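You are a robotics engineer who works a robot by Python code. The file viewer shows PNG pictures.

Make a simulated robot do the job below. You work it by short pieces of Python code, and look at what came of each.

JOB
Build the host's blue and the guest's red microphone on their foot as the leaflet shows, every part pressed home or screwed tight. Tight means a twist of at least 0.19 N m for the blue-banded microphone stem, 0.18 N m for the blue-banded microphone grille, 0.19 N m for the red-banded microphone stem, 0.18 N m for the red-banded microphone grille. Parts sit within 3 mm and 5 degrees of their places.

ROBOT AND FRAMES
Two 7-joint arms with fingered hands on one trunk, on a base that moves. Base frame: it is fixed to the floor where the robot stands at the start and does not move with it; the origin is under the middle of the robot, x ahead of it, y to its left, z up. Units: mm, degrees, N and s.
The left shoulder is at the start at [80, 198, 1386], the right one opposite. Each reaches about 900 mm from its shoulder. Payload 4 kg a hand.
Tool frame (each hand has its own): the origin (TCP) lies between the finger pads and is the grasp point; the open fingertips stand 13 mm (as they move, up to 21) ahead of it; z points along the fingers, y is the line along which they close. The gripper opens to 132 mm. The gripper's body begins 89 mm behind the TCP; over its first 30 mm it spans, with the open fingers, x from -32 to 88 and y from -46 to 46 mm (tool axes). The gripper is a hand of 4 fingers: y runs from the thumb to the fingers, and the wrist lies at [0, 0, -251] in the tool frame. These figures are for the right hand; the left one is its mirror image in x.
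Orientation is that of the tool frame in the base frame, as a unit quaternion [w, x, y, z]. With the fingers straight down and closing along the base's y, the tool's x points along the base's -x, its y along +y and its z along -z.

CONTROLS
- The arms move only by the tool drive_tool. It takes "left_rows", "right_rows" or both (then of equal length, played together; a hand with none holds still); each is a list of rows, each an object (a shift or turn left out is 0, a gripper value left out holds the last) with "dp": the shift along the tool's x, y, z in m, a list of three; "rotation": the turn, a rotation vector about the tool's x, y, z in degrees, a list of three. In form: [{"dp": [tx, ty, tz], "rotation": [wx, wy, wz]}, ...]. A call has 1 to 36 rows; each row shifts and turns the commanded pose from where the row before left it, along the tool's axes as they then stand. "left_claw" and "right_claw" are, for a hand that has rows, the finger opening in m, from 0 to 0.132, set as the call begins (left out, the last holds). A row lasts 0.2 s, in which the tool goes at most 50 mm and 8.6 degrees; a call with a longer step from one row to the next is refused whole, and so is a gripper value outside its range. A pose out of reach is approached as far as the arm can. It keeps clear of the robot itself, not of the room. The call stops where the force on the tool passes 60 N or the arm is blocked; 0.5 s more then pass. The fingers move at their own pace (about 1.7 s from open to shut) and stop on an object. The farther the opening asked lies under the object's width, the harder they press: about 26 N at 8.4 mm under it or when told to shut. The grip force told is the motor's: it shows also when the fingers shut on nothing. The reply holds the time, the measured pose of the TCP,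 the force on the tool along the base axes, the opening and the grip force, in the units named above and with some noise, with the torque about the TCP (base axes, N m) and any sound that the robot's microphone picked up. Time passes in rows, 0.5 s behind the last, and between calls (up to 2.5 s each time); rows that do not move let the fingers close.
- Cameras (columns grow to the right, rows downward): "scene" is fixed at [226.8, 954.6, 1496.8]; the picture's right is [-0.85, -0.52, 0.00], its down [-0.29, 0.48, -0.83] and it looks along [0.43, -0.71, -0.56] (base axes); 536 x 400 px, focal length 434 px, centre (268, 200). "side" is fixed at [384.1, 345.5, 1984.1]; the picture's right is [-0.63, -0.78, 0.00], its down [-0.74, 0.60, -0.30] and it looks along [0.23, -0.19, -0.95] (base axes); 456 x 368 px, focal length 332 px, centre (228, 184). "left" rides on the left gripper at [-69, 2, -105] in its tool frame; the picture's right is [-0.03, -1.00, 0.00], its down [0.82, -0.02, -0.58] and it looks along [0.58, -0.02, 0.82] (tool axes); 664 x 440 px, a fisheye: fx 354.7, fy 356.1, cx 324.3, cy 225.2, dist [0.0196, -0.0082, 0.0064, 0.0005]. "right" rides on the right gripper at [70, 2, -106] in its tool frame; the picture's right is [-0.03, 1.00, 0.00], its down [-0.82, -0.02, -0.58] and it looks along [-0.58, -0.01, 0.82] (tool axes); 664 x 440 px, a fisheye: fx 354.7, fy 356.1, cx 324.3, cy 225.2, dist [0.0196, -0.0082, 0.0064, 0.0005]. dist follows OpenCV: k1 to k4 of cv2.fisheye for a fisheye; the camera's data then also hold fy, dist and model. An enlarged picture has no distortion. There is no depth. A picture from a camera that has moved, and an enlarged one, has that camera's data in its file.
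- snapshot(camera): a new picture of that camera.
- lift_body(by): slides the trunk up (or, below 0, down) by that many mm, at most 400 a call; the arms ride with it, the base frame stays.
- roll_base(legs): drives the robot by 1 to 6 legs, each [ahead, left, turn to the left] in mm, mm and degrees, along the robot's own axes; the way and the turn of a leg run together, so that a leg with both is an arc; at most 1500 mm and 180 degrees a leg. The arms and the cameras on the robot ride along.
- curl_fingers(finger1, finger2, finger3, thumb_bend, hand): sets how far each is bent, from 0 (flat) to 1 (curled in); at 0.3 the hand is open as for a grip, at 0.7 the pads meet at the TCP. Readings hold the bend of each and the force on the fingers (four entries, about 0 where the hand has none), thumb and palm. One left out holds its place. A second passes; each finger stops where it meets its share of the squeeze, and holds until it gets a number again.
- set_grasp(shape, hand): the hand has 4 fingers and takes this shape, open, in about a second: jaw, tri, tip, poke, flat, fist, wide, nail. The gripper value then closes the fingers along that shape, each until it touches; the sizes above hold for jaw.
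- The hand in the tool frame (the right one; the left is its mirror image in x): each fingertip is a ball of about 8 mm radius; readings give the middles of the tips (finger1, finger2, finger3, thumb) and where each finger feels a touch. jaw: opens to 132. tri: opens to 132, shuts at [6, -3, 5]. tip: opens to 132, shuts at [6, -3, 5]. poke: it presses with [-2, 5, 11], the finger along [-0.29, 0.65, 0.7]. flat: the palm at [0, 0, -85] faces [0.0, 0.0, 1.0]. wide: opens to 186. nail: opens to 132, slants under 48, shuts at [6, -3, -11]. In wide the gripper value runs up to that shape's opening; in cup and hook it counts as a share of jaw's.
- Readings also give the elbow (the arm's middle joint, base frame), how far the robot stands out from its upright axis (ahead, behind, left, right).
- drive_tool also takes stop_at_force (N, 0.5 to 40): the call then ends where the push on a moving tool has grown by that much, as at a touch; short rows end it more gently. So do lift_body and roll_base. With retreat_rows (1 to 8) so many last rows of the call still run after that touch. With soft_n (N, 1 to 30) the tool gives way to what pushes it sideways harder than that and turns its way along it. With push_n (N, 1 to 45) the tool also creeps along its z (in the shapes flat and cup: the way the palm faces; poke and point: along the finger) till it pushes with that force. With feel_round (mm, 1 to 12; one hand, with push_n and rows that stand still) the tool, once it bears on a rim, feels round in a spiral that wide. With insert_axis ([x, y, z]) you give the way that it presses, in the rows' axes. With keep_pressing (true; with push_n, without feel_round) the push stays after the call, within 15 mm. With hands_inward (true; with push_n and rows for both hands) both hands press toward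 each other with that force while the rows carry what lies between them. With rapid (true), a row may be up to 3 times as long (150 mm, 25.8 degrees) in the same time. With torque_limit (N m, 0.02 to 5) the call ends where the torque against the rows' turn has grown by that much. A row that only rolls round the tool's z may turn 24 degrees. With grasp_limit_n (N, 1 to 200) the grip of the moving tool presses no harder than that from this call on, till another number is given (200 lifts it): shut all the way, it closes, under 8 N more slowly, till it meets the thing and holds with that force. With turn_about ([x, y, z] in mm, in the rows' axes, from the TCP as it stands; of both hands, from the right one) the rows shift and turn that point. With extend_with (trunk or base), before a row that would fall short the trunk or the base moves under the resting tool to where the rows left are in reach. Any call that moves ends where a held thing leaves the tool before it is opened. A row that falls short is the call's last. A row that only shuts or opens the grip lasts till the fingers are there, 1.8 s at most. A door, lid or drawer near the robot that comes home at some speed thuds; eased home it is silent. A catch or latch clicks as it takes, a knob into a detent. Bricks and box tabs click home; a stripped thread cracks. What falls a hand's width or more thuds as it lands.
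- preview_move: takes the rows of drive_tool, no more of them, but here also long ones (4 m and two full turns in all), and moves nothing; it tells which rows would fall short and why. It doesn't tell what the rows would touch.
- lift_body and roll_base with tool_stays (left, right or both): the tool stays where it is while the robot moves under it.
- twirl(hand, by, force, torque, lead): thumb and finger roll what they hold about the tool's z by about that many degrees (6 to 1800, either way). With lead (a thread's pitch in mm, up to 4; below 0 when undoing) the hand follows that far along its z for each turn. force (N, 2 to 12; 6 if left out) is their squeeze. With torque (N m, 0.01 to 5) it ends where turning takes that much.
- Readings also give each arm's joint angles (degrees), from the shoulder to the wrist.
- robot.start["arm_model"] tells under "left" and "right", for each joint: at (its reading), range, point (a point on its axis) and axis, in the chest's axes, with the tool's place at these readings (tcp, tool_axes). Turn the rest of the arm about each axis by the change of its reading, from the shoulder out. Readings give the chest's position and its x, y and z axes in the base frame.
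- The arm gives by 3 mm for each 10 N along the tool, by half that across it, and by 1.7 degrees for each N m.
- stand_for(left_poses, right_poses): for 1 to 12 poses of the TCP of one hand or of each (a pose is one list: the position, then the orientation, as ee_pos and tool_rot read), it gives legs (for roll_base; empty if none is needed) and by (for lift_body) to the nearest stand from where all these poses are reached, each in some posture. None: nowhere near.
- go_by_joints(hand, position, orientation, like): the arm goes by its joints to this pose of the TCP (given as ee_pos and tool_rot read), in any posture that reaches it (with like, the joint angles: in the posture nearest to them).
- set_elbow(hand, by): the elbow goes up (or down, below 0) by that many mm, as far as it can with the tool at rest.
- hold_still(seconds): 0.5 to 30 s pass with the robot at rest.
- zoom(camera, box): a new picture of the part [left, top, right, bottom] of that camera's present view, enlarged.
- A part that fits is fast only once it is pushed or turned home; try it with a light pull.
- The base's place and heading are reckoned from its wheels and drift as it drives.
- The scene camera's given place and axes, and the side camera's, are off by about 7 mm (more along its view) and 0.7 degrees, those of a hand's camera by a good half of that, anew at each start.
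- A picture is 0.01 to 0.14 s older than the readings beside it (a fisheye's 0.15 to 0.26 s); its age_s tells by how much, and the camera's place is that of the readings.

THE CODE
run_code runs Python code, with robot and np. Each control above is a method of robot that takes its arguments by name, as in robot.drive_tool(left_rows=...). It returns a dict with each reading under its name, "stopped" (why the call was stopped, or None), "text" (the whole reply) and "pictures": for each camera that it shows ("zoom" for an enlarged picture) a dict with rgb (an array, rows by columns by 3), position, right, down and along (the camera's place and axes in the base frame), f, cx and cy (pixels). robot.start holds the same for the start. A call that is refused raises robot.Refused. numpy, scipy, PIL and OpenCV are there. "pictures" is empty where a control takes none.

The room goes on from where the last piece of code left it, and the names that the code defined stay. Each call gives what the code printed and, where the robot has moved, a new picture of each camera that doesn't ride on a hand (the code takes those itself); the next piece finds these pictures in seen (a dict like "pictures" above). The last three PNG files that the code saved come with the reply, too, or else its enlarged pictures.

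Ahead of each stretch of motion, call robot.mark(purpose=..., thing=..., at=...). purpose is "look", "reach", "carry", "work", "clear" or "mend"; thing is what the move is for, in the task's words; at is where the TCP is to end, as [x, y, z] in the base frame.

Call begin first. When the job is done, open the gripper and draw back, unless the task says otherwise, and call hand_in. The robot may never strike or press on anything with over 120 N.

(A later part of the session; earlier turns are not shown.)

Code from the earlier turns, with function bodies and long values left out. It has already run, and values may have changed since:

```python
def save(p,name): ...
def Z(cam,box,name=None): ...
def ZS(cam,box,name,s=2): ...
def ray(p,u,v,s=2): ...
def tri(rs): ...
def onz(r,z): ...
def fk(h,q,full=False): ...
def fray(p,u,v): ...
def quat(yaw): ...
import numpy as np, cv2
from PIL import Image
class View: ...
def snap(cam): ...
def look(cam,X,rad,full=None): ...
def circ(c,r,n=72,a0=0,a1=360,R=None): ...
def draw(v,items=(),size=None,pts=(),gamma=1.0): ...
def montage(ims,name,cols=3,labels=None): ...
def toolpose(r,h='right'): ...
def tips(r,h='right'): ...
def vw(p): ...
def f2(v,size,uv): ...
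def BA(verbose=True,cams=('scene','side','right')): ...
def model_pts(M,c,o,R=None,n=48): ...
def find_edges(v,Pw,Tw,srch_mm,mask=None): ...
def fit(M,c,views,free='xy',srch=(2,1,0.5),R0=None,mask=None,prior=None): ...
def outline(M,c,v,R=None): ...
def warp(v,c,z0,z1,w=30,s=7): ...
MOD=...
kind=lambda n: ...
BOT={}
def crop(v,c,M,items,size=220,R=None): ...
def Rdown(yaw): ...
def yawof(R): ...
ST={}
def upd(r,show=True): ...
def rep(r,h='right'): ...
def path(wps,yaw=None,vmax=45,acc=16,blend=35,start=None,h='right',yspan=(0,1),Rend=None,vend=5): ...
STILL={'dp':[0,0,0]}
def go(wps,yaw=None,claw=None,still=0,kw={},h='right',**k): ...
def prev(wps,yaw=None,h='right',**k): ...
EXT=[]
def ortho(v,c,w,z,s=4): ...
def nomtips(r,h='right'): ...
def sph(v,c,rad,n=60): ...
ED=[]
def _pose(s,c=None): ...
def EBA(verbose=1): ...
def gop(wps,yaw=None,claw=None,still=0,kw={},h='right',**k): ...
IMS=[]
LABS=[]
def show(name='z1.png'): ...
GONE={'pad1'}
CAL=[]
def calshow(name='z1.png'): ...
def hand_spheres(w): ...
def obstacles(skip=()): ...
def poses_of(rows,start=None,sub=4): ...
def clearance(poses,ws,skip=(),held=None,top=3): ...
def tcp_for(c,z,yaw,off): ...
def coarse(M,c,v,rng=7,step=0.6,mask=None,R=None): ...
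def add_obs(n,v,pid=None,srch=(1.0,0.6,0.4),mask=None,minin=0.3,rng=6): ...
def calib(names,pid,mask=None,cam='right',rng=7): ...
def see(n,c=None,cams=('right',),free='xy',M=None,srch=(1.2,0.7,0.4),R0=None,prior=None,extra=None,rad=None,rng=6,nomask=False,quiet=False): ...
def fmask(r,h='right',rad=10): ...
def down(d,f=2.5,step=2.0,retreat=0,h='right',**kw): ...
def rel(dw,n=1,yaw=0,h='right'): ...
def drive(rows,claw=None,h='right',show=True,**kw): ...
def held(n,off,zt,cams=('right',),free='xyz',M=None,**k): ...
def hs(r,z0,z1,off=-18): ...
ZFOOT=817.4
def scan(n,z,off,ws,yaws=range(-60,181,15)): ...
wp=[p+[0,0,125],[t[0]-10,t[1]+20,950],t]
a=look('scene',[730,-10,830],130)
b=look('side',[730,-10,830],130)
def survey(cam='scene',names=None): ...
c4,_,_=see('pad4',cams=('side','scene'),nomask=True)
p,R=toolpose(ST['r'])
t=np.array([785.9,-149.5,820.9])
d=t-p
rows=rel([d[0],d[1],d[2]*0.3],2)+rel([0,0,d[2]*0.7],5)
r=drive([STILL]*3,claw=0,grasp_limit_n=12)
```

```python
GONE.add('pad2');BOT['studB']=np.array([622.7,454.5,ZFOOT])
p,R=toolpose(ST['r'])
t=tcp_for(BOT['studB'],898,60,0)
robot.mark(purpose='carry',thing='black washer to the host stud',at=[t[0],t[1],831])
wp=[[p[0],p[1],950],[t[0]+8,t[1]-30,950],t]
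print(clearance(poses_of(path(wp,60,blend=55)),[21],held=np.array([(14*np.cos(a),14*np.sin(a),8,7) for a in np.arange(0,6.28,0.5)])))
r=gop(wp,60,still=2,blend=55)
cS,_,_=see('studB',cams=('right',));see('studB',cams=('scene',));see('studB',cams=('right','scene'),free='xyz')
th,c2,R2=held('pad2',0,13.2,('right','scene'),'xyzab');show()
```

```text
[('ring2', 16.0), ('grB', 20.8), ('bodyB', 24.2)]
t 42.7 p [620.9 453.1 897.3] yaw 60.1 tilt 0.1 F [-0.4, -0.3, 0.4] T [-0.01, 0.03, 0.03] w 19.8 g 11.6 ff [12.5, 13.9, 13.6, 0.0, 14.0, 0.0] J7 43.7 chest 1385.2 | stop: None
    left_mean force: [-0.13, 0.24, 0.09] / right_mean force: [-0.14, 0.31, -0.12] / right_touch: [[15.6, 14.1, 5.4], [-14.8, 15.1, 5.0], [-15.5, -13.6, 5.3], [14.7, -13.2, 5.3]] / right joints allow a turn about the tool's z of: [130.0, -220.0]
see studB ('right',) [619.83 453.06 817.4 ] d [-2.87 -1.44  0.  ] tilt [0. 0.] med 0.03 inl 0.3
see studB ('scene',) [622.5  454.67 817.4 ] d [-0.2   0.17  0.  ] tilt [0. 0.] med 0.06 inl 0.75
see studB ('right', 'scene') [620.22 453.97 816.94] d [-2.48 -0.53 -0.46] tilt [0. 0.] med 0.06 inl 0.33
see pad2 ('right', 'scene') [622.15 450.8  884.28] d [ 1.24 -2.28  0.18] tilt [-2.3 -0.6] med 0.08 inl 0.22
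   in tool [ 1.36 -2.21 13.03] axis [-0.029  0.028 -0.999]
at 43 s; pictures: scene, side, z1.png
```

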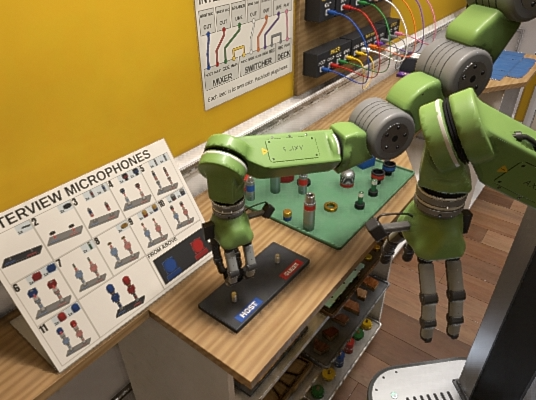

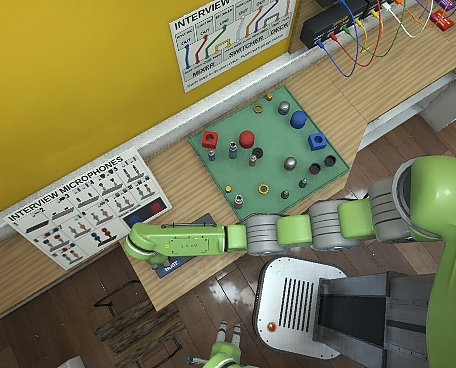

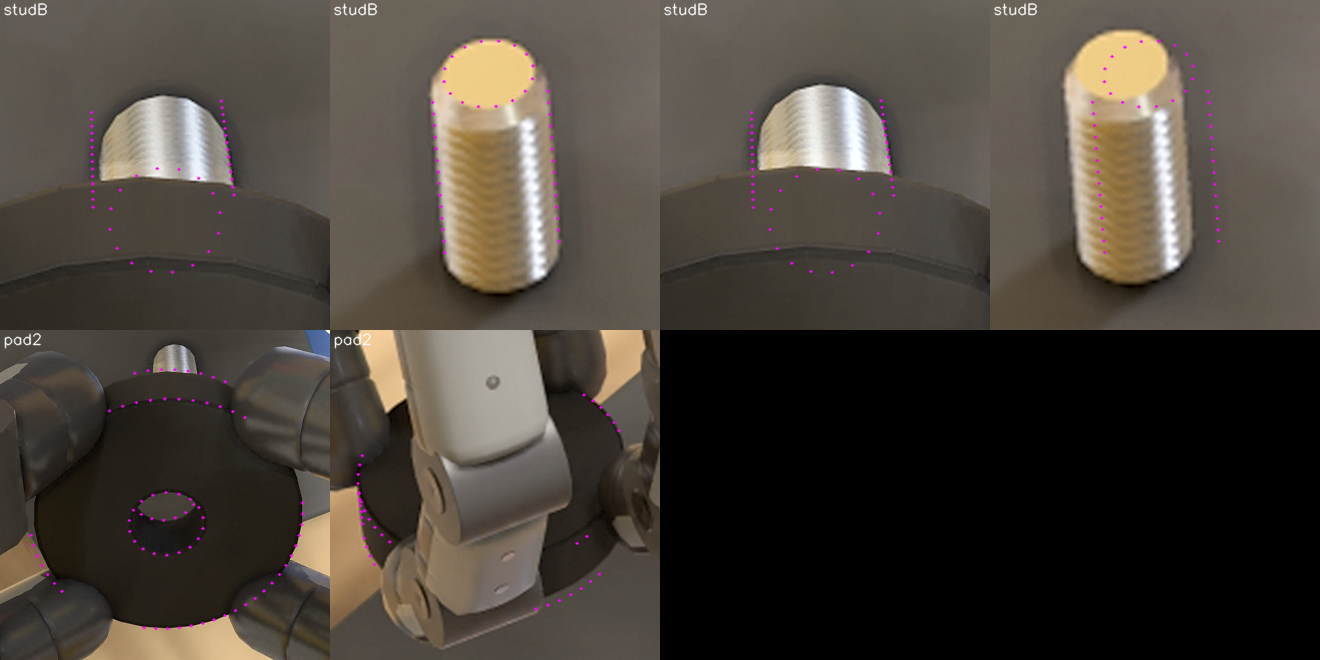

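```python
def omask(M,c,R=None,grow=0.8):
    R=np.eye(3) if R is None else R
    def m(v,Pw):
        ol=(v.pose()[0]-c)@R;P=(Pw-c)@R;D=ol-P;L=np.linalg.norm(D,axis=1);D/=L[:,None];ts=np.arange(0.5,220,0.7)
        Q=P[:,None,:]+D[:,None,:]*ts[None,:,None];rr=np.hypot(Q[...,0],Q[...,1]);vis=np.ones(len(P),bool)
        for ri,ro,z0,z1 in M['seg']+M.get('occ',[]):
            vis&=~((rr<ro+grow)&(Q[...,2]>z0-grow)&(Q[...,2]<z1+grow)).any(1)
        return vis
    return m
MOD['stud']['circ']=[(3.8,22),(4.9,0.2)]
th,c2,R2=held('pad2',0,13.2,('right',),'xy')
th,c3,R3=held('pad2',0,13.2,('right',),'xyz')
cS,_,_=see('studB',cams=('right',),extra=omask(MOD['pad'],c2),rng=3)
show();print(ST['r']['right_fingertips'])
v=look('right',c2+[0,0,5],35);Image.fromarray(draw(v,[outline(MOD['pad'],c2,v)],800,gamma=0.6)).save('z2.png')
```

```text
see pad2 ('right',) [622.22 451.4  884.1 ] d [ 1.31 -1.68  0.  ] tilt [0. 0.] med 0.09 inl 0.29
   in tool [ 0.8  -1.97 13.2 ] axis [ 0.001 -0.002 -1.   ]
see pad2 ('right',) [622.46 452.41 881.9 ] d [ 1.54 -0.66 -2.2 ] tilt [0. 0.] med 0.05 inl 0.38
   in tool [-0.2  -1.67 15.4 ] axis [ 0.001 -0.002 -1.   ]
see studB ('right',) [621.36 456.84 817.4 ] d [-1.34  2.34  0.  ] tilt [0. 0.] med 0.01 inl 0.19
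[[17.7, 16.9, 5.4], [-17.6, 17.3, 5.0], [-18.0, -15.8, 5.6], [19.0, -16.0, 5.1]]
at 43 s; pictures: z1.png, z2.png
```

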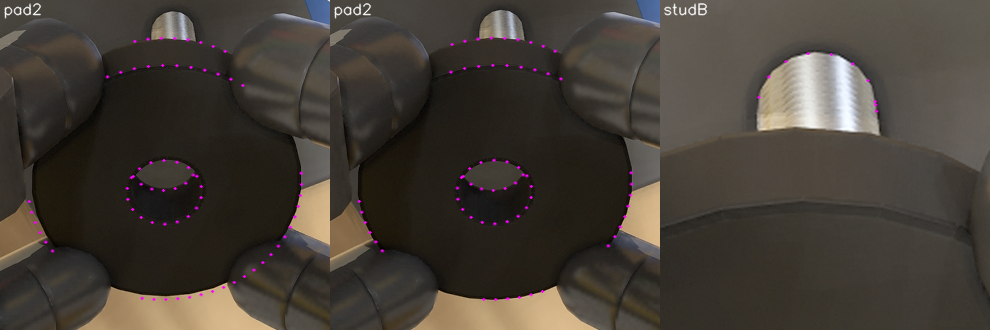

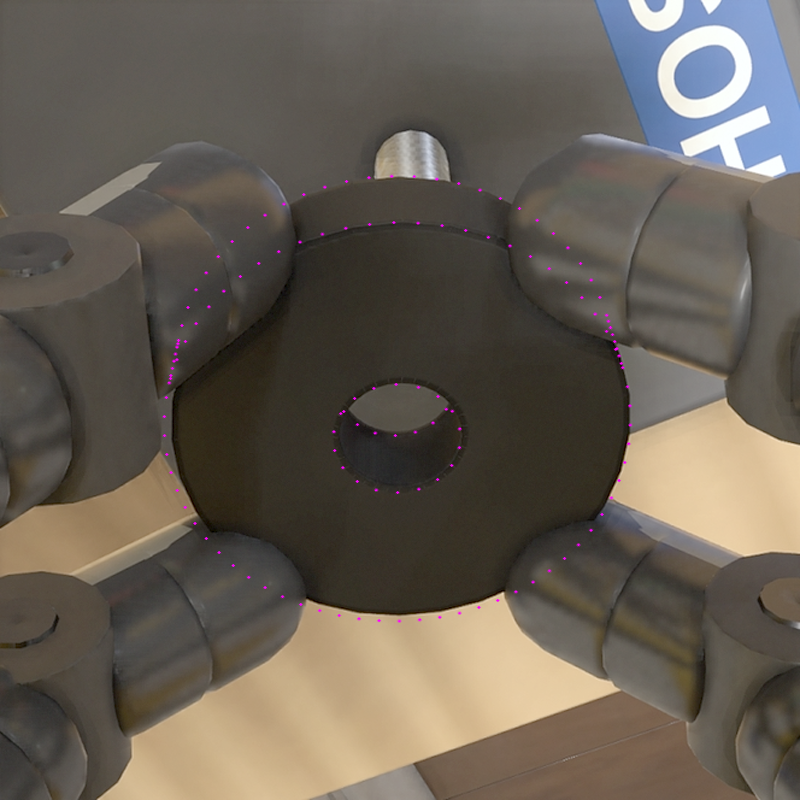

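```python
p,R=toolpose(ST['r'])
r=go([p+[-0.4,4.0,-20],p+[-0.4,4.0,-39]],60,still=1)
th,c2,R2=held('pad2',(0,-1.5),14.5,('right',),'xy',rng=2)
held('pad2',(0,-1.5),14.5,('scene',),'xy',rng=2);show()
v=look('right',c2+[0,0,5],20);w=look('scene',c2+[0,0,0],35)
montage([draw(v,[outline(MOD['stud'],BOT['studB'],v)],500,gamma=0.6),draw(w,[],500,gamma=0.6)],'z2.png')
```

```text
t 44.2 p [620.7 457.6 856.2] yaw 60.1 tilt 0.1 F [-0.2, -0.6, 0.4] T [-0.01, 0.0, -0.02] w 19.8 g 12.1 ff [12.5, 14.1, 13.5, 0.1, 14.2, 0.0] J7 49.6 chest 1385.2 | stop: None
    right_touch: [[15.2, 13.9, 4.9], [-15.4, 15.2, 5.0], [-14.8, -13.6, 4.7], [15.3, -13.5, 4.3]] / right joints allow a turn about the tool's z of: [120.0, -220.0]
see pad2 ('right',) [623.12 457.59 841.7 ] d [1.11 0.77 0.  ] tilt [0. 0.] med 0.08 inl 0.35
   in tool [-1.22 -2.08 14.5 ] axis [ 0.001 -0.002 -1.   ]
see pad2 ('scene',) [623.42 453.61 841.7 ] d [ 1.4  -3.21  0.  ] tilt [0. 0.] med 0.04 inl 0.07
   in tool [ 2.09 -4.32 14.51] axis [ 0.001 -0.002 -1.   ]
at 44 s; pictures: scene, side, z1.png, z2.png
```

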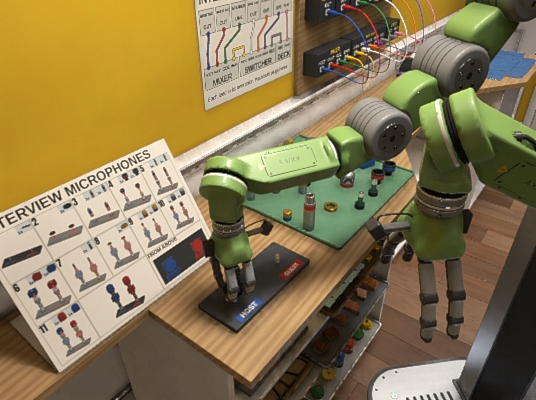

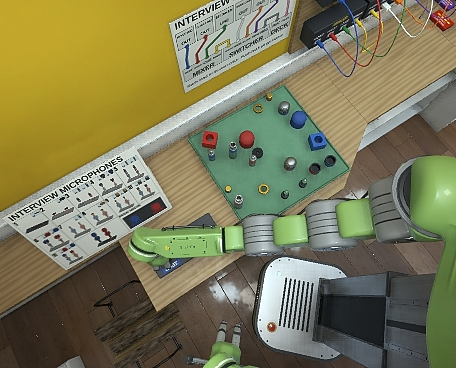

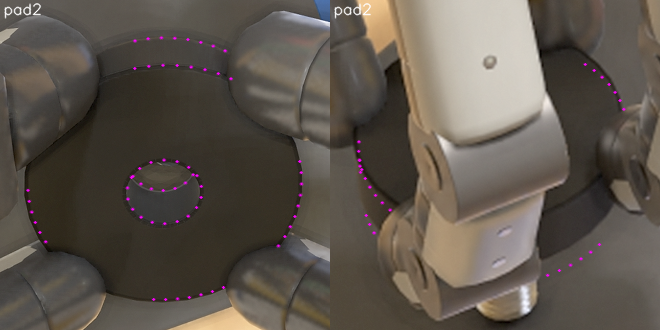

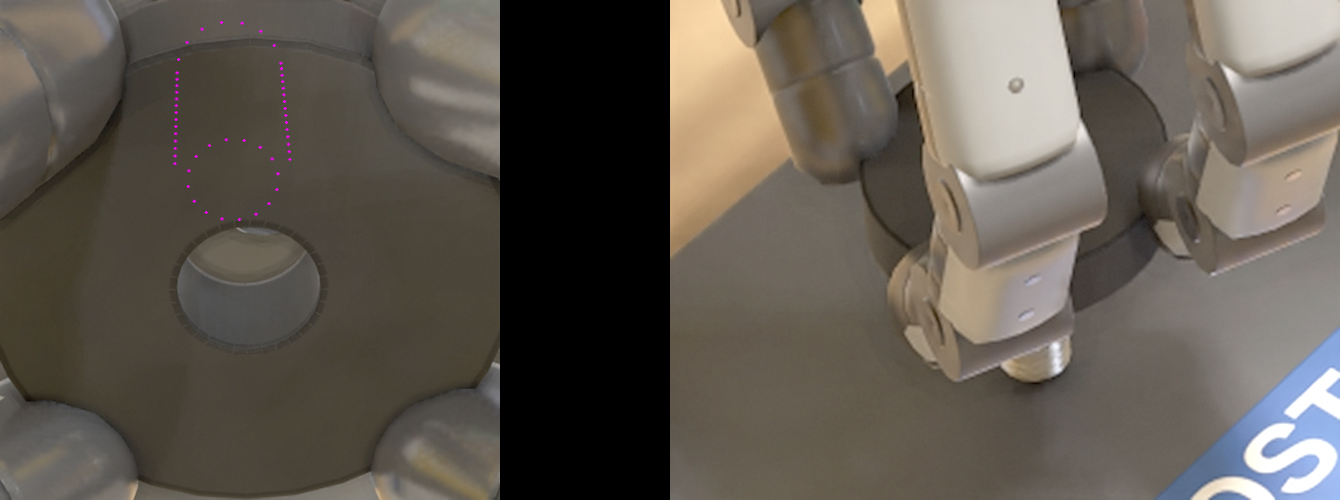

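```python
r=drive(rel([-1.2,-0.9,-1])+rel([0,0,-27],11),stop_at_force=4)
Image.fromarray(draw(look('right',BOT['studB']+[0,0,10],35),[],500,gamma=0.7)).save('z1.png')
```

```text
t 47.1 p [620.4 458.9 829.7] yaw 60.1 tilt 0.1 F [0.5, 0.9, -1.2] T [0.01, 0.01, 0.0] w 19.8 g 12.0 ff [12.6, 14.5, 13.5, 0.0, 14.3, 0.0] J7 53.4 chest 1385.2 | stop: None
    right_touch: [[15.2, 14.5, 4.9], [-15.5, 15.3, 5.1], [-15.3, -14.3, 5.0], [15.0, -12.4, 4.8]] / right joints allow a turn about the tool's z of: [120.0, -230.0]
at 47 s; pictures: scene, side, z1.png
```

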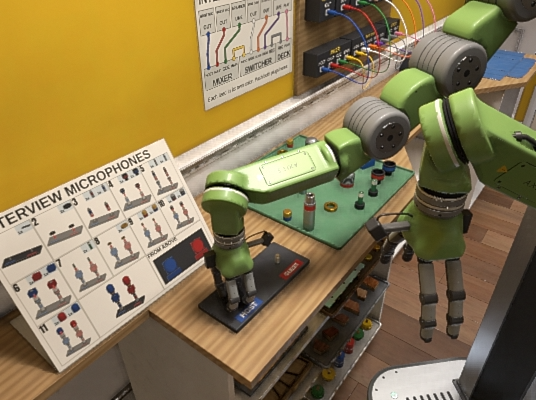

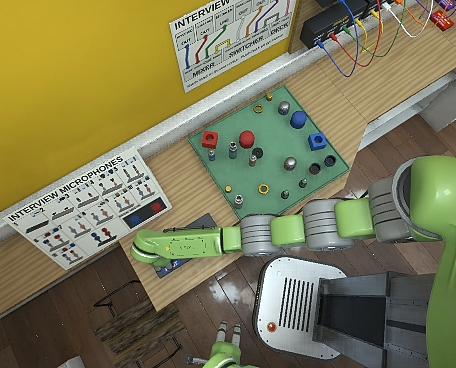

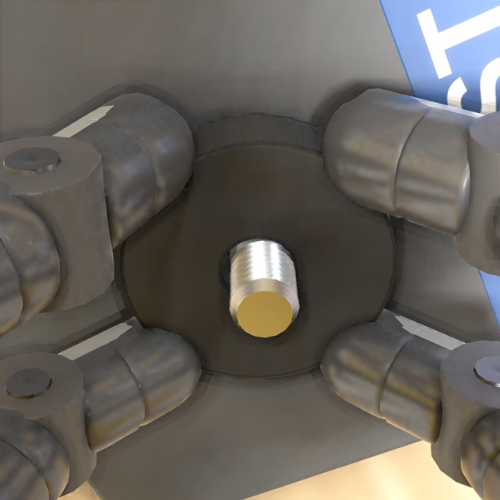

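```python
r=down(4,4,1.0)
robot.mark(purpose='clear',thing='black washer on the host stud',at=(toolpose(r)[0]+[0,0,40]).tolist())
def release(w,h='right',up=0.0):
    r=drive((rel([0,0,up]) if up else [STILL])+[STILL],claw=w,h=h)
    for i in range(4):
        if max(r[h+'_finger forces'])<0.6: return r
        r=drive([STILL]*2,h=h)
    if max(r[h+'_finger forces'])>=0.6: raise RuntimeError('fingers still loaded')
    return r
r=release(46,up=0.8);print(r['right_fingertips'])
MOD['stud2']=dict(seg=[(0,4.9,10,20.3)],occ=[(0,4.0,20.3,21.9)],circ=[(3.8,22)],h=22,mid=16)
see('studB',M=MOD['stud2'],rng=4);show()
for off in(0,-18,18): scan('pad4',821,off,[30,40] if off==0 else [33,50],range(-30,151,10))
```

```text
t 48.2 p [620.5 458.7 829.5] yaw 60.1 tilt 0.0 F [0.2, -1.2, 0.3] T [0.01, 0.02, 0.01] w 19.9 g 12.0 ff [12.9, 15.3, 13.8, 0.1, 14.4, 0.0] J7 53.3 chest 1385.2 | stop: stopped in row 3 (right hand): the force on the tool changed by as much as was asked; the commanded pose now lies on the row's line, as far along as the tool got
    right_touch: [[15.2, 14.9, 5.2], [-15.1, 15.1, 4.5], [-15.2, -13.7, 4.5], [14.5, -12.9, 5.2]] / right joints allow a turn about the tool's z of: [110.0, -230.0] / stopped in row 3 (right hand): the force on the tool changed by as much as was asked; the commanded pose now lies on the row's line, as far along as the tool got
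t 50.0 p [621.1 455.9 830.9] yaw 59.7 tilt 0.3 F [0.3, 0.0, -0.2] T [0.01, -0.01, 0.01] w 46.4 g 0.0 ff [0.0, 0.1, 0.0, 0.0, 0.0, 0.0] J7 53.7 chest 1385.2 | stop: None
    right joints allow a turn about the tool's z of: [110.0, -230.0]
[[18.0, 32.0, 4.9], [-18.0, 32.3, 5.5], [-18.0, -30.5, 5.6], [17.7, -30.9, 4.2]]
see studB ('right',) [621.19 457.59 817.4 ] d [-1.51  3.09  0.  ] tilt [0. 0.] med 0.04 inl 0.93
pad4 [(-30, ('foamR', -4.0)), (-20, ('stemR', -8.5)), (-10, ('stemR', -15.6)), (0, ('stemR', -22.9)), (10, ('stemR', -17.9)), (20, ('stemR', -9.9)), (30, ('stemR', -11.8)), (40, ('stemR', -19.6)), (50, ('stemR', -21.3)), (60, ('foamR', -21.3)), (70, ('foamR', -22.9)), (80, ('foamR', -20.6)), (90, ('foamR', -16.8)), (100, ('foamR', -18.4)), (110, ('foamR', -22.9)), (120, ('foamR', -22.7)), (130, ('foamR', -18.0)), (140, ('foamR', -11.5)), (150, ('foamR', -4.0))]
pad4 [(-30, ('stemR', -19.2)), (-20, ('stemR', -19.5)), (-10, ('stemR', -14.1)), (0, ('stemR', -7.4)), (10, ('stemR', -13.2)), (20, ('stemR', -21.4)), (30, ('stemR', -19.6)), (40, ('stemR', -11.4)), (50, ('stemR', -3.4)), (60, ('foamR', -6.9)), (70, ('foamR', -14.6)), (80, ('foamR', -20.1)), (90, ('foamR', -22.9)), (100, ('foamR', -21.9)), (110, ('foamR', -18.9)), (120, ('foamR', -25.4)), (130, ('foamR', -27.9)), (140, ('foamR', -27.9)), (150, ('foamR', -21.4))]
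pad4 [(-30, ('foamR', -21.4)), (-20, ('foamR', -14.7)), (-10, ('foamR', -8.8)), (0, ('stemR', -5.2)), (10, ('stemR', -13.2)), (20, ('stemR', -21.4)), (30, ('stemR', -19.6)), (40, ('foamR', -25.4)), (50, ('foamR', -27.9)), (60, ('foamR', -27.3)), (70, ('foamR', -22.9)), (80, ('foamR', -20.1)), (90, ('foamR', -22.9)), (100, ('foamR', -21.9)), (110, ('foamR', -17.6)), (120, ('foamR', -10.4)), (130, ('stemR', -6.2)), (140, ('stemR', -13.5)), (150, ('stemR', -19.2))]
at 50 s; pictures: scene, side, z1.png
```

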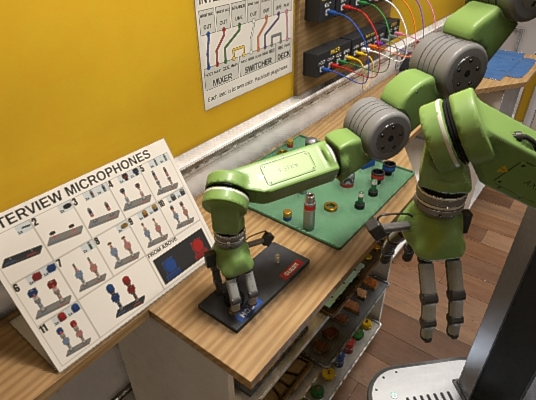

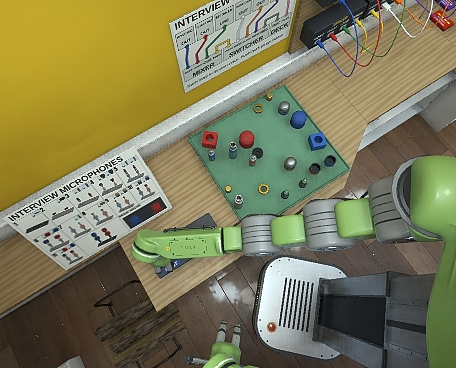

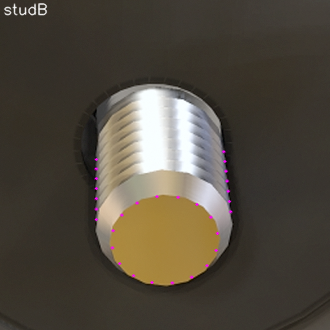

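```python
BOT['studB']=np.array([621.4,457.7,816.5])
p,R=toolpose(ST['r'])
t=tcp_for(BOT['pad4'],900,54,-22)
robot.mark(purpose='mend',thing='dropped black washer',at=[t[0],t[1],821])
wp=[p+[0,0,120],[t[0]-5,t[1]+15,950],t]
print(clearance(poses_of(path(wp,54,blend=50)),[52]))
r=gop(wp,54,claw=52,still=2,blend=50)
c4,_,_=see('pad4');see('stemR');see('foamR');see('studB',cams=('scene',),M=MOD['stud2']);show()
Image.fromarray(draw(snap('right'),[],600)).save('z2.png')
```

```text
[('stemR', 17.7), ('studB', 23.7), ('bodyR', 27.4)]
t 54.7 p [708.  -55.2 900.1] yaw 54.4 tilt 0.2 F [-0.1, 0.3, -0.2] T [0.0, 0.03, 0.02] w 51.5 g 0.1 ff [0.1, 0.0, 0.1, 0.0, 0.1, 0.1] J7 -23.7 chest 1384.7 | stop: None
    left_mean force: [0.04, 0.3, 0.41] / right_mean force: [0.1, -0.01, 0.12] / right joints allow a turn about the tool's z of: [200.0, -160.0]
see pad4 ('right',) [721.25 -37.48 807.3 ] d [0.62 1.86 0.  ] tilt [0. 0.] med 0.05 inl 0.84
see stemR ('right',) [702.11   5.52 807.33] d [0.58 1.69 0.  ] tilt [0. 0.] med 0.06 inl 0.55
see foamR ('right',) [784.08 -35.79 807.43] d [0.21 1.36 0.  ] tilt [0. 0.] med 0.03 inl 0.43
see studB ('scene',) [623.09 453.94 816.5 ] d [ 1.69 -3.76  0.  ] tilt [0. 0.] med 0.08 inl 0.63
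at 55 s; pictures: scene, side, z1.png, z2.png
```

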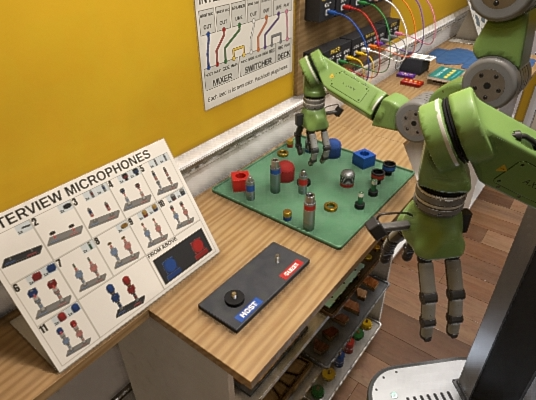

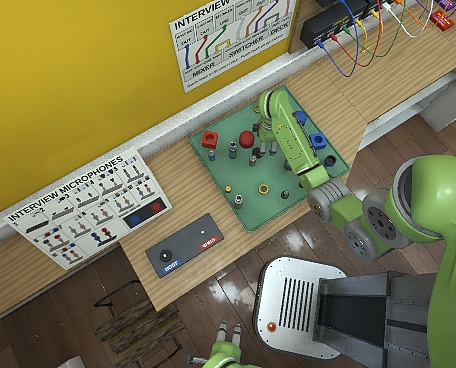

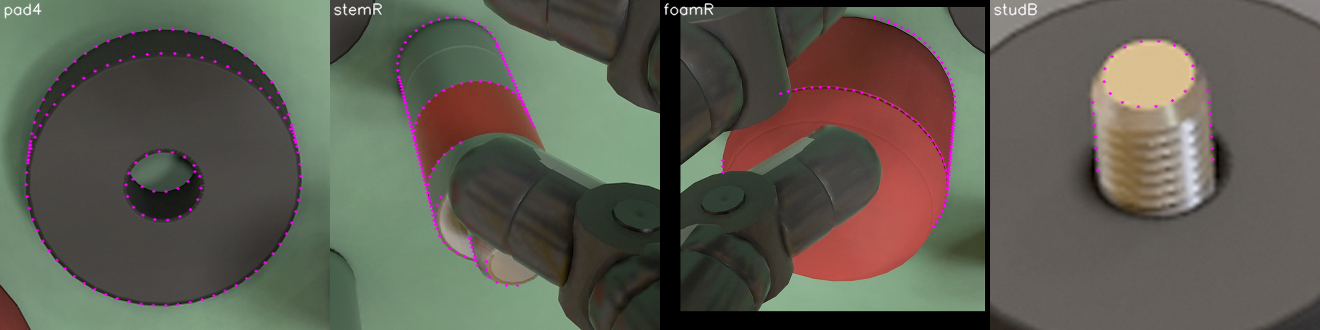

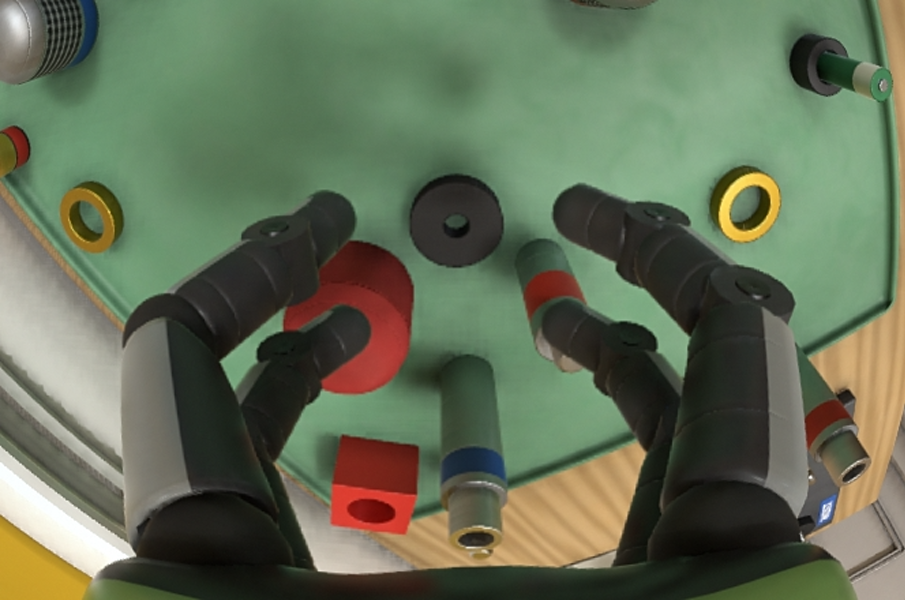

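```python
SB,SR=BOT['studB'].copy(),BOT['studR'].copy()
EXT.append(lambda B,zm:(zm-806.9)/0.3)
calib(['pad4','stemR','foamR','ring1','ring2','bodyB','cubeR','cell1'],'E',fmask(ST['r']),rng=4);CAL.clear()
calib(['pad4','ring1'],None,None,'side',3);calib(['pad4','ring1'],None,None,'scene',3);CAL.clear()
EBA(2)
c4,_,_=see('pad4');IMS.clear();LABS.clear()
```

```text
pad4 ([0.64, 1.84], 0.84) | stemR ([0.57, 1.68], 0.57) | foamR ([0.18, 1.4], 0.43) | ring1 ([2.37, -4.69], 0.56) | ring2 ([1.35, 1.6], 0.58) | bodyB ([0.74, 2.08], 0.63) | cubeR ([1.02, 2.53], 0.88) | cell1 ([-0.1, 1.75], 0.68) | 
pad4 ([-0.01, -0.04], 0.4) | ring1 ([0.48, -3.63], 0.31) | 
pad4 ([0.17, -0.58], 0.32) | ring1 ([-1.1, 1.51], 0.17) | 
scene [ 5.91 -4.2   0.52 -0.08 -0.82  0.14] [2.02 0.93 0.93 0.04 0.1  0.08]
side [-8.42  1.43  8.17  0.38 -0.77 -0.5 ] [1.64 1.47 0.93 0.07 0.08 0.11]
right [-4.26  3.06 -2.75  0.58 -0.14  0.28] [0.48 0.38 0.39 0.06 0.09 0.11]
{'B': [0.41, -0.18, -0.48, -0.06, -0.02, -0.0], 'C': [-0.2, 0.49, -0.45, 0.09, -0.02, -0.03], 'D': [-0.04, 0.4, -0.1, -0.05, -0.0, -0.09], 'E': [-0.38, -0.41, -0.23, 0.09, -0.01, 0.12]}
median 0.11 bad [('ring1', 'side', None, 0.36), ('ring1', 'right', 'E', 3.03), ('ring1', 'side', None, 1.94)]
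{'bodyB': [771.7, 41.0, 806.9], 'bodyR': [607.8, 146.7, 806.9], 'capB': [675.2, 139.3, 807.4], 'capR': [874.6, -228.0, 807.4], 'cell1': [531.6, -9.1, 806.8], 'cell2': [522.9, -87.9, 806.8], 'clipB': [523.4, -218.8, 806.5], 'clipR': [535.7, -154.5, 806.4], 'cubeB': [611.8, -239.0, 806.8], 'cubeR': [870.6, 73.0, 806.6], 'foamB': [724.3, -245.3, 807.2], 'foamR': [783.9, -36.6, 806.8], 'grB': [798.3, -237.3, 807.2], 'grR': [608.9, -100.9, 806.8], 'pad1': [534.1, 142.4, 807.2], 'pad2': [785.0, -149.3, 807.0], 'pad3': [600.2, 97.8, 806.8], 'pad4': [720.6, -38.8, 807.3], 'ring1': [595.2, 42.2, 806.5], 'ring2': [865.6, -163.3, 807.1], 'stemB': [812.8, 108.6, 807.0], 'stemR': [701.6, 4.1, 807.0], 'studB': [621.5, 454.7, 817.1], 'studR': [604.7, 307.8, 817.2]} mat z 806.92
see pad4 ('right',) [720.91 -37.95 807.29] d [0.3  0.86 0.  ] tilt [0. 0.] med 0.04 inl 0.8
at 55 s; pictures: 374_zoom.png, 375_zoom.png, 377_zoom.png
```

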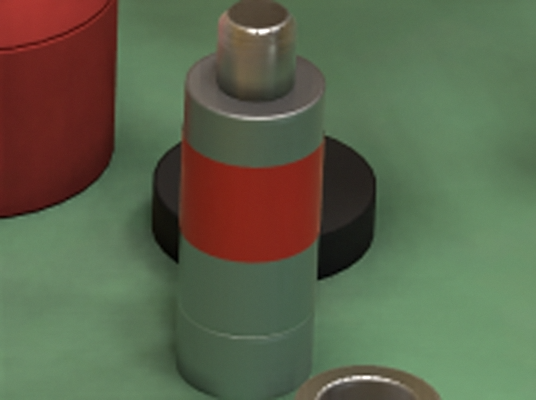

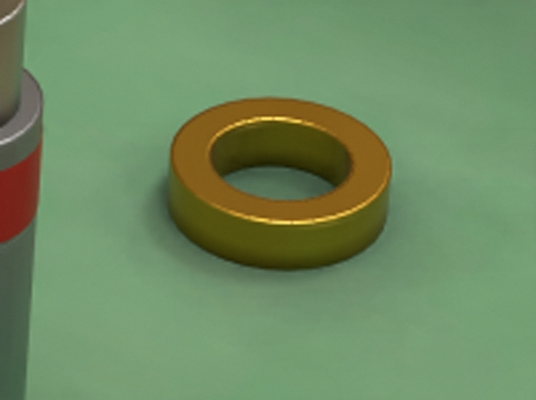

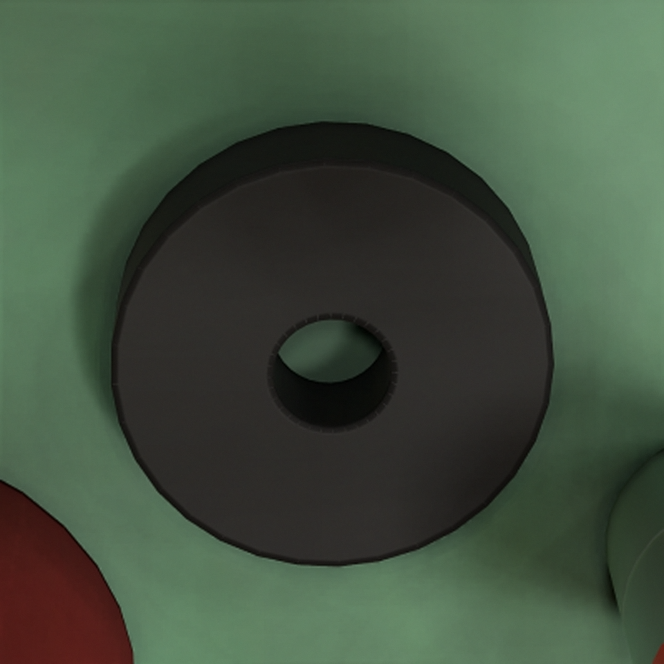

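```python
k=[i for i,d in enumerate(ED) if d[0]=='ring1'];last=[i for i in k if ED[i][1].pid=='E'][0]
ED[:]=[d for i,d in enumerate(ED) if not(d[0]=='ring1' and i>=last)]
GONE.add('ring1');BOT['ring3']=np.array([597,36,806.9])
EBA(0);c,_,_=see('ring3',cams=('side','scene','right'));BOT['ring3']=c
c4,_,_=see('pad4');IMS.clear();LABS.clear()
t=tcp_for(c4,820.7,54,-21.5);p,R=toolpose(ST['r']);d=t-p;print(t,d)
rows=rel([d[0],d[1],-8],1)+rel([0,0,d[2]+8],14)
r=drive(rows,stop_at_force=2)
see('pad4');see('stemR');show();print(tips(r).round(1))
Image.fromarray(draw(snap('right'),[],600)).save('z2.png')
```

```text
see ring3 ('side', 'scene', 'right') [597.6   36.32 806.9 ] d [0.6  0.32 0.  ] tilt [0. 0.] med 0.09 inl 0.4
see pad4 ('right',) [721.07 -37.83 807.18] d [0.19 1.   0.  ] tilt [0. 0.] med 0.05 inl 0.87
[708.43252484 -55.22354269 820.7       ] [ 4.32524843e-01 -2.35426899e-02 -7.94000000e+01]
t 58.2 p [707.7 -55.5 821. ] yaw 54.4 tilt 0.1 F [0.7, -0.6, 0.2] T [-0.01, 0.01, 0.02] w 51.5 g 0.0 ff [0.0, 0.4, 0.0, 0.0, 0.1, 0.0] J7 -12.7 chest 1384.7 | stop: None
    right_touch: [-, [-18.4, 34.7, 14.9], -, -] / right joints allow a turn about the tool's z of: [180.0, -160.0]
see pad4 ('right',) [720.5  -40.24 807.18] d [-0.38 -1.41  0.  ] tilt [0. 0.] med 0.1 inl 0.45
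see stemR ('right',) [7.0050e+02 4.4000e-01 8.0681e+02] d [-1.28 -3.78  0.  ] tilt [0. 0.] med 0.09 inl 0.31
[[669.7 -50.9 815.7]
 [691.3 -21.7 815.9]
 [745.1 -60.4 815.8]
 [724.9 -89.6 816.4]]
at 58 s; pictures: scene, side, z1.png, z2.png
```

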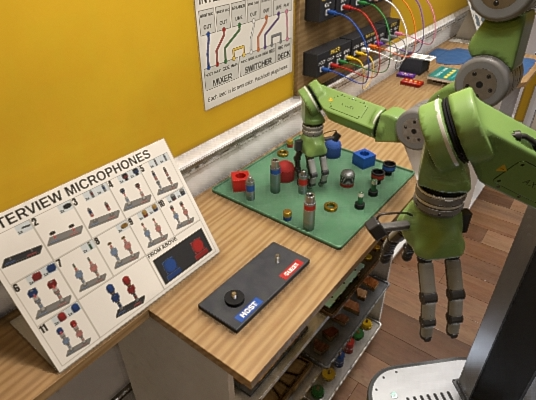

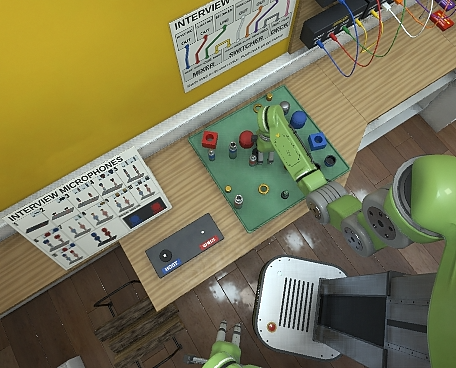

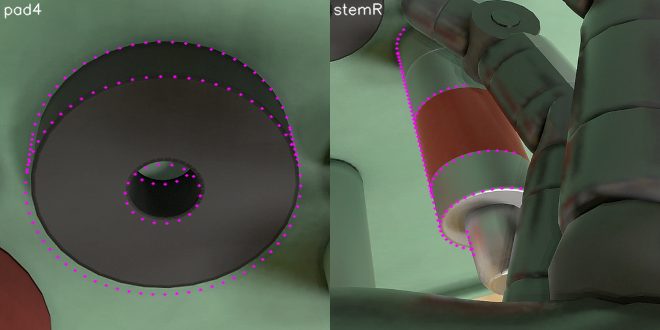

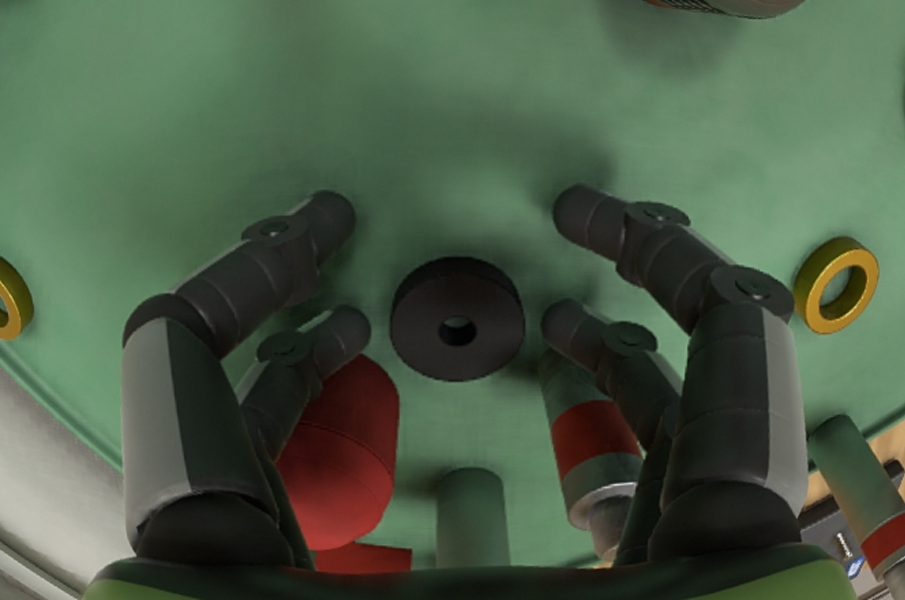

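```python
r=drive(rel([0,0,0.3])+[STILL]*4,claw=22,grasp_limit_n=12);print(r['right_fingertips'])
if min(r['right_finger forces'][1:3])<4: r=drive([STILL]*3)
print(r['right_fingertips'])
th,c2,R2=held('pad4',-21,13.8,('right',),'xy');show()
```

```text
t 64.1 p [709.  -56.9 819.8] yaw 54.4 tilt 0.1 F [0.0, 0.3, -0.3] T [0.03, 0.01, -0.01] w 30.0 g 12.1 ff [0.0, 9.8, 9.9, 0.0, 0.0, 0.0] J7 -12.7 chest 1384.7 | stop: None
    left_mean force: [-0.3, 0.24, 0.19] / right_mean force: [-0.13, 0.09, -0.03] / right_touch: [-, [-21.0, 20.2, 5.0], [-19.9, -21.1, 4.9], -] / right joints allow a turn about the tool's z of: [180.0, -160.0]
[[18.0, 8.9, 0.3], [-18.5, 24.5, 4.4], [-17.9, -25.6, 5.3], [18.1, -13.2, 0.8]]
[[18.0, 8.9, 0.3], [-18.5, 24.5, 4.4], [-17.9, -25.6, 5.3], [18.1, -13.2, 0.8]]
see pad4 ('right',) [723.15 -39.37 806.04] d [1.89 0.45 0.  ] tilt [0. 0.] med 0.1 inl 0.49
   in tool [-22.47  -1.27  13.8 ] axis [-0.002 -0.001 -1.   ]
at 65 s; pictures: scene, side, z1.png
```

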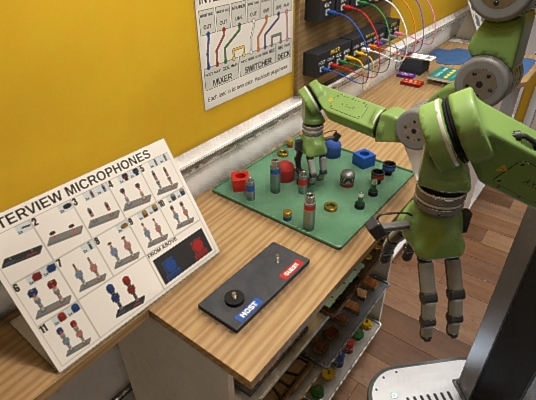

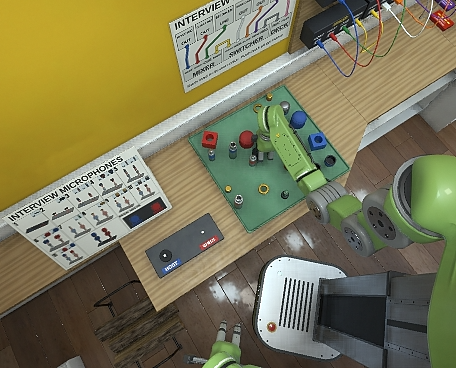

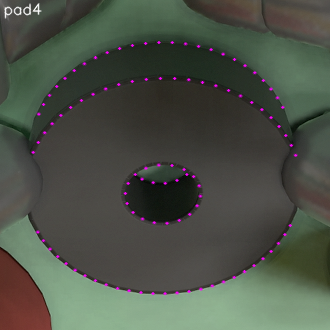

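```python
GONE.add('pad4');BOT['studB']=SB;BOT['studR']=np.array([605.5,308.3,817.0])
p,R=toolpose(ST['r'])
t=np.array([605.5,308.3,859])-Rdown(54)@np.array([-22.5,-1.2,0])
robot.mark(purpose='carry',thing='black washer to the guest stud',at=[t[0],t[1],831])
wp=[[p[0]-1,p[1]-1,955],[t[0],t[1],950],t]
hd=np.array([(-22.5+14*np.cos(a),14*np.sin(a),8,7) for a in np.arange(0,6.28,0.5)])
print(clearance(poses_of(path(wp,54,blend=45)),[35],held=hd,top=4))
r=gop(wp,54,still=2,blend=45)
th,c2,R2=held('pad4',(-22.5,-1.2),13.8,('right',),'xy',rng=3);th,c3,R3=held('pad4',(-22.5,-1.2),13.8,('right',),'xyzab',rng=3);held('pad4',(-22.5,-1.2),13.8,('scene',),'xy',rng=3)
see('studR',cams=('scene',),extra=omask(MOD['pad'],c2),rng=3);show()
v=look('right',c2+[0,0,5],20);w=look('scene',c2+[0,0,0],35)
montage([draw(v,[outline(MOD['stud'],BOT['studR'],v)],500,gamma=0.6),draw(w,[],500,gamma=0.6)],'z2.png')
```

```text
[('foamR', 1.9), ('stemR', 3.4), ('studR', 8.0), ('bodyR', 26.6)]
t 69.8 p [590.9 292.3 858.8] yaw 53.9 tilt 0.3 F [0.4, -0.5, -0.9] T [0.0, 0.01, 0.02] w 30.1 g 11.9 ff [0.0, 9.2, 9.3, 0.0, 0.0, 0.1] J7 33.7 chest 1387.3 | stop: None
    left_mean force: [-0.01, 0.24, -0.06] / right_mean force: [-0.19, 0.26, -0.11] / right_touch: [-, [-20.2, 19.1, 4.4], [-19.8, -21.4, 5.2], -] / right joints allow a turn about the tool's z of: [140.0, -210.0]
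see pad4 ('right',) [607.22 308.97 845.  ] d [ 2.14 -0.83  0.  ] tilt [0. 0.] med 0.11 inl 0.61
   in tool [-23.09  -3.42  13.79] axis [-0.     0.004 -1.   ]
see pad4 ('right',) [606.67 308.26 846.04] d [ 1.59 -1.55  1.04] tilt [-0.3  0.8] med 0.05 inl 0.68
   in tool [-22.18  -3.4   12.75] axis [-0.013 -0.003 -1.   ]
see pad4 ('scene',) [606.9  306.07 845.  ] d [ 1.82 -3.74  0.  ] tilt [0. 0.] med 0.05 inl 0.38
   in tool [-20.56  -4.88  13.78] axis [-0.     0.004 -1.   ]
see studR ('scene',) [605.39 306.27 817.  ] d [-0.11 -2.03  0.  ] tilt [0. 0.] med 0.04 inl 0.27
at 75 s; pictures: scene, side, z1.png, z2.png
```

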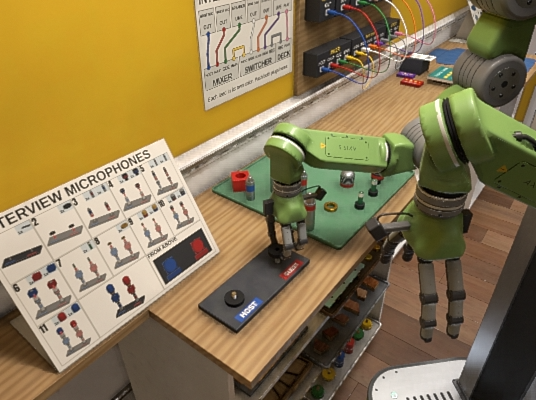

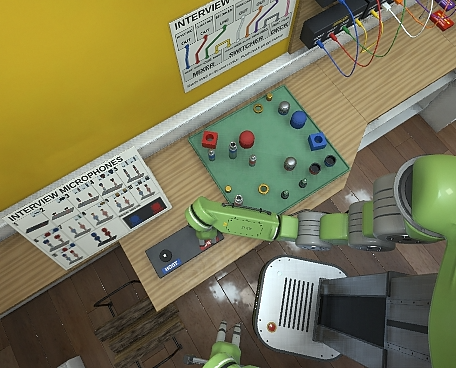

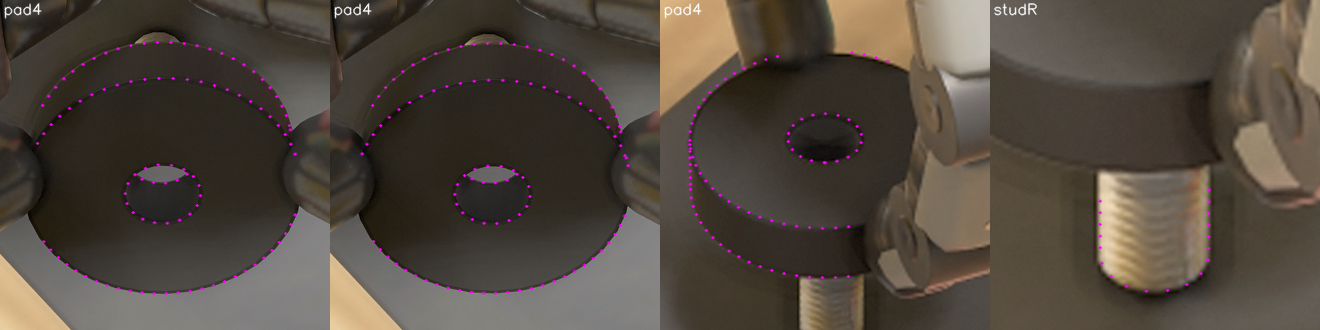

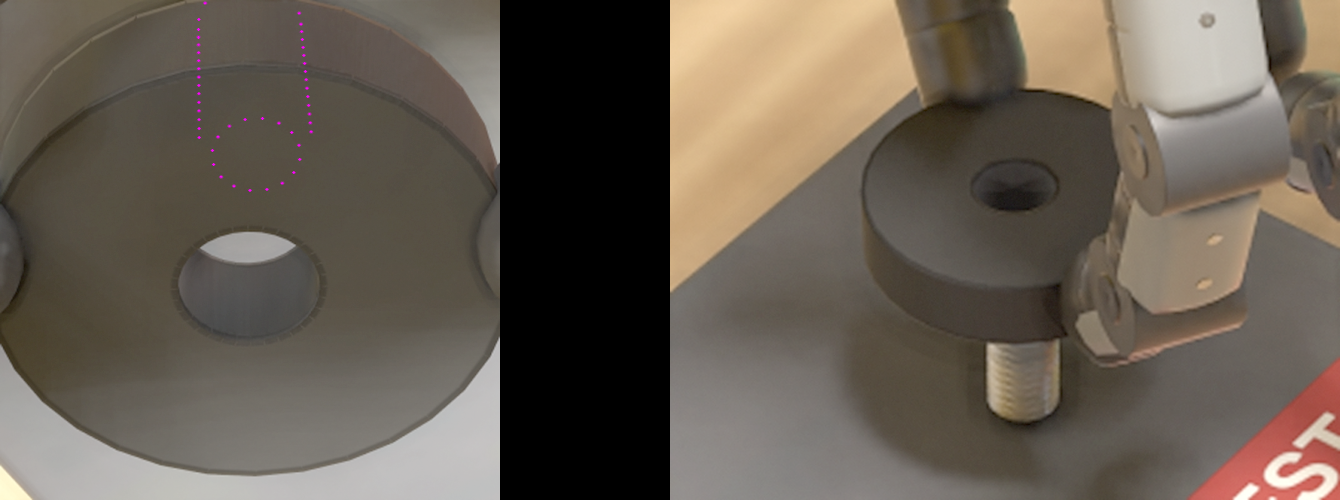

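```python
th,c2,R2=held('pad4',(-22.2,-3.4),13.0,('right',),'xy',rng=3)
cs,_,vs=see('studR',cams=('right',),extra=omask(MOD['pad'],c2,grow=0.3),rng=0,srch=(2.5,1.5,0.7),nomask=True)
show();print(cs-c2)
```

```text
see pad4 ('right',) [606.77 308.51 845.79] d [0.09 0.24 0.  ] tilt [0. 0.] med 0.06 inl 0.61
   in tool [-22.44  -3.33  13.  ] axis [-0.     0.004 -1.   ]
see studR ('right',) [606.06 307.42 817.  ] d [ 0.56 -0.88  0.  ] tilt [0. 0.] med 0.0 inl 0.08
[ -0.71370533  -1.08407912 -28.78558495]
at 78 s; pictures: z1.png
```

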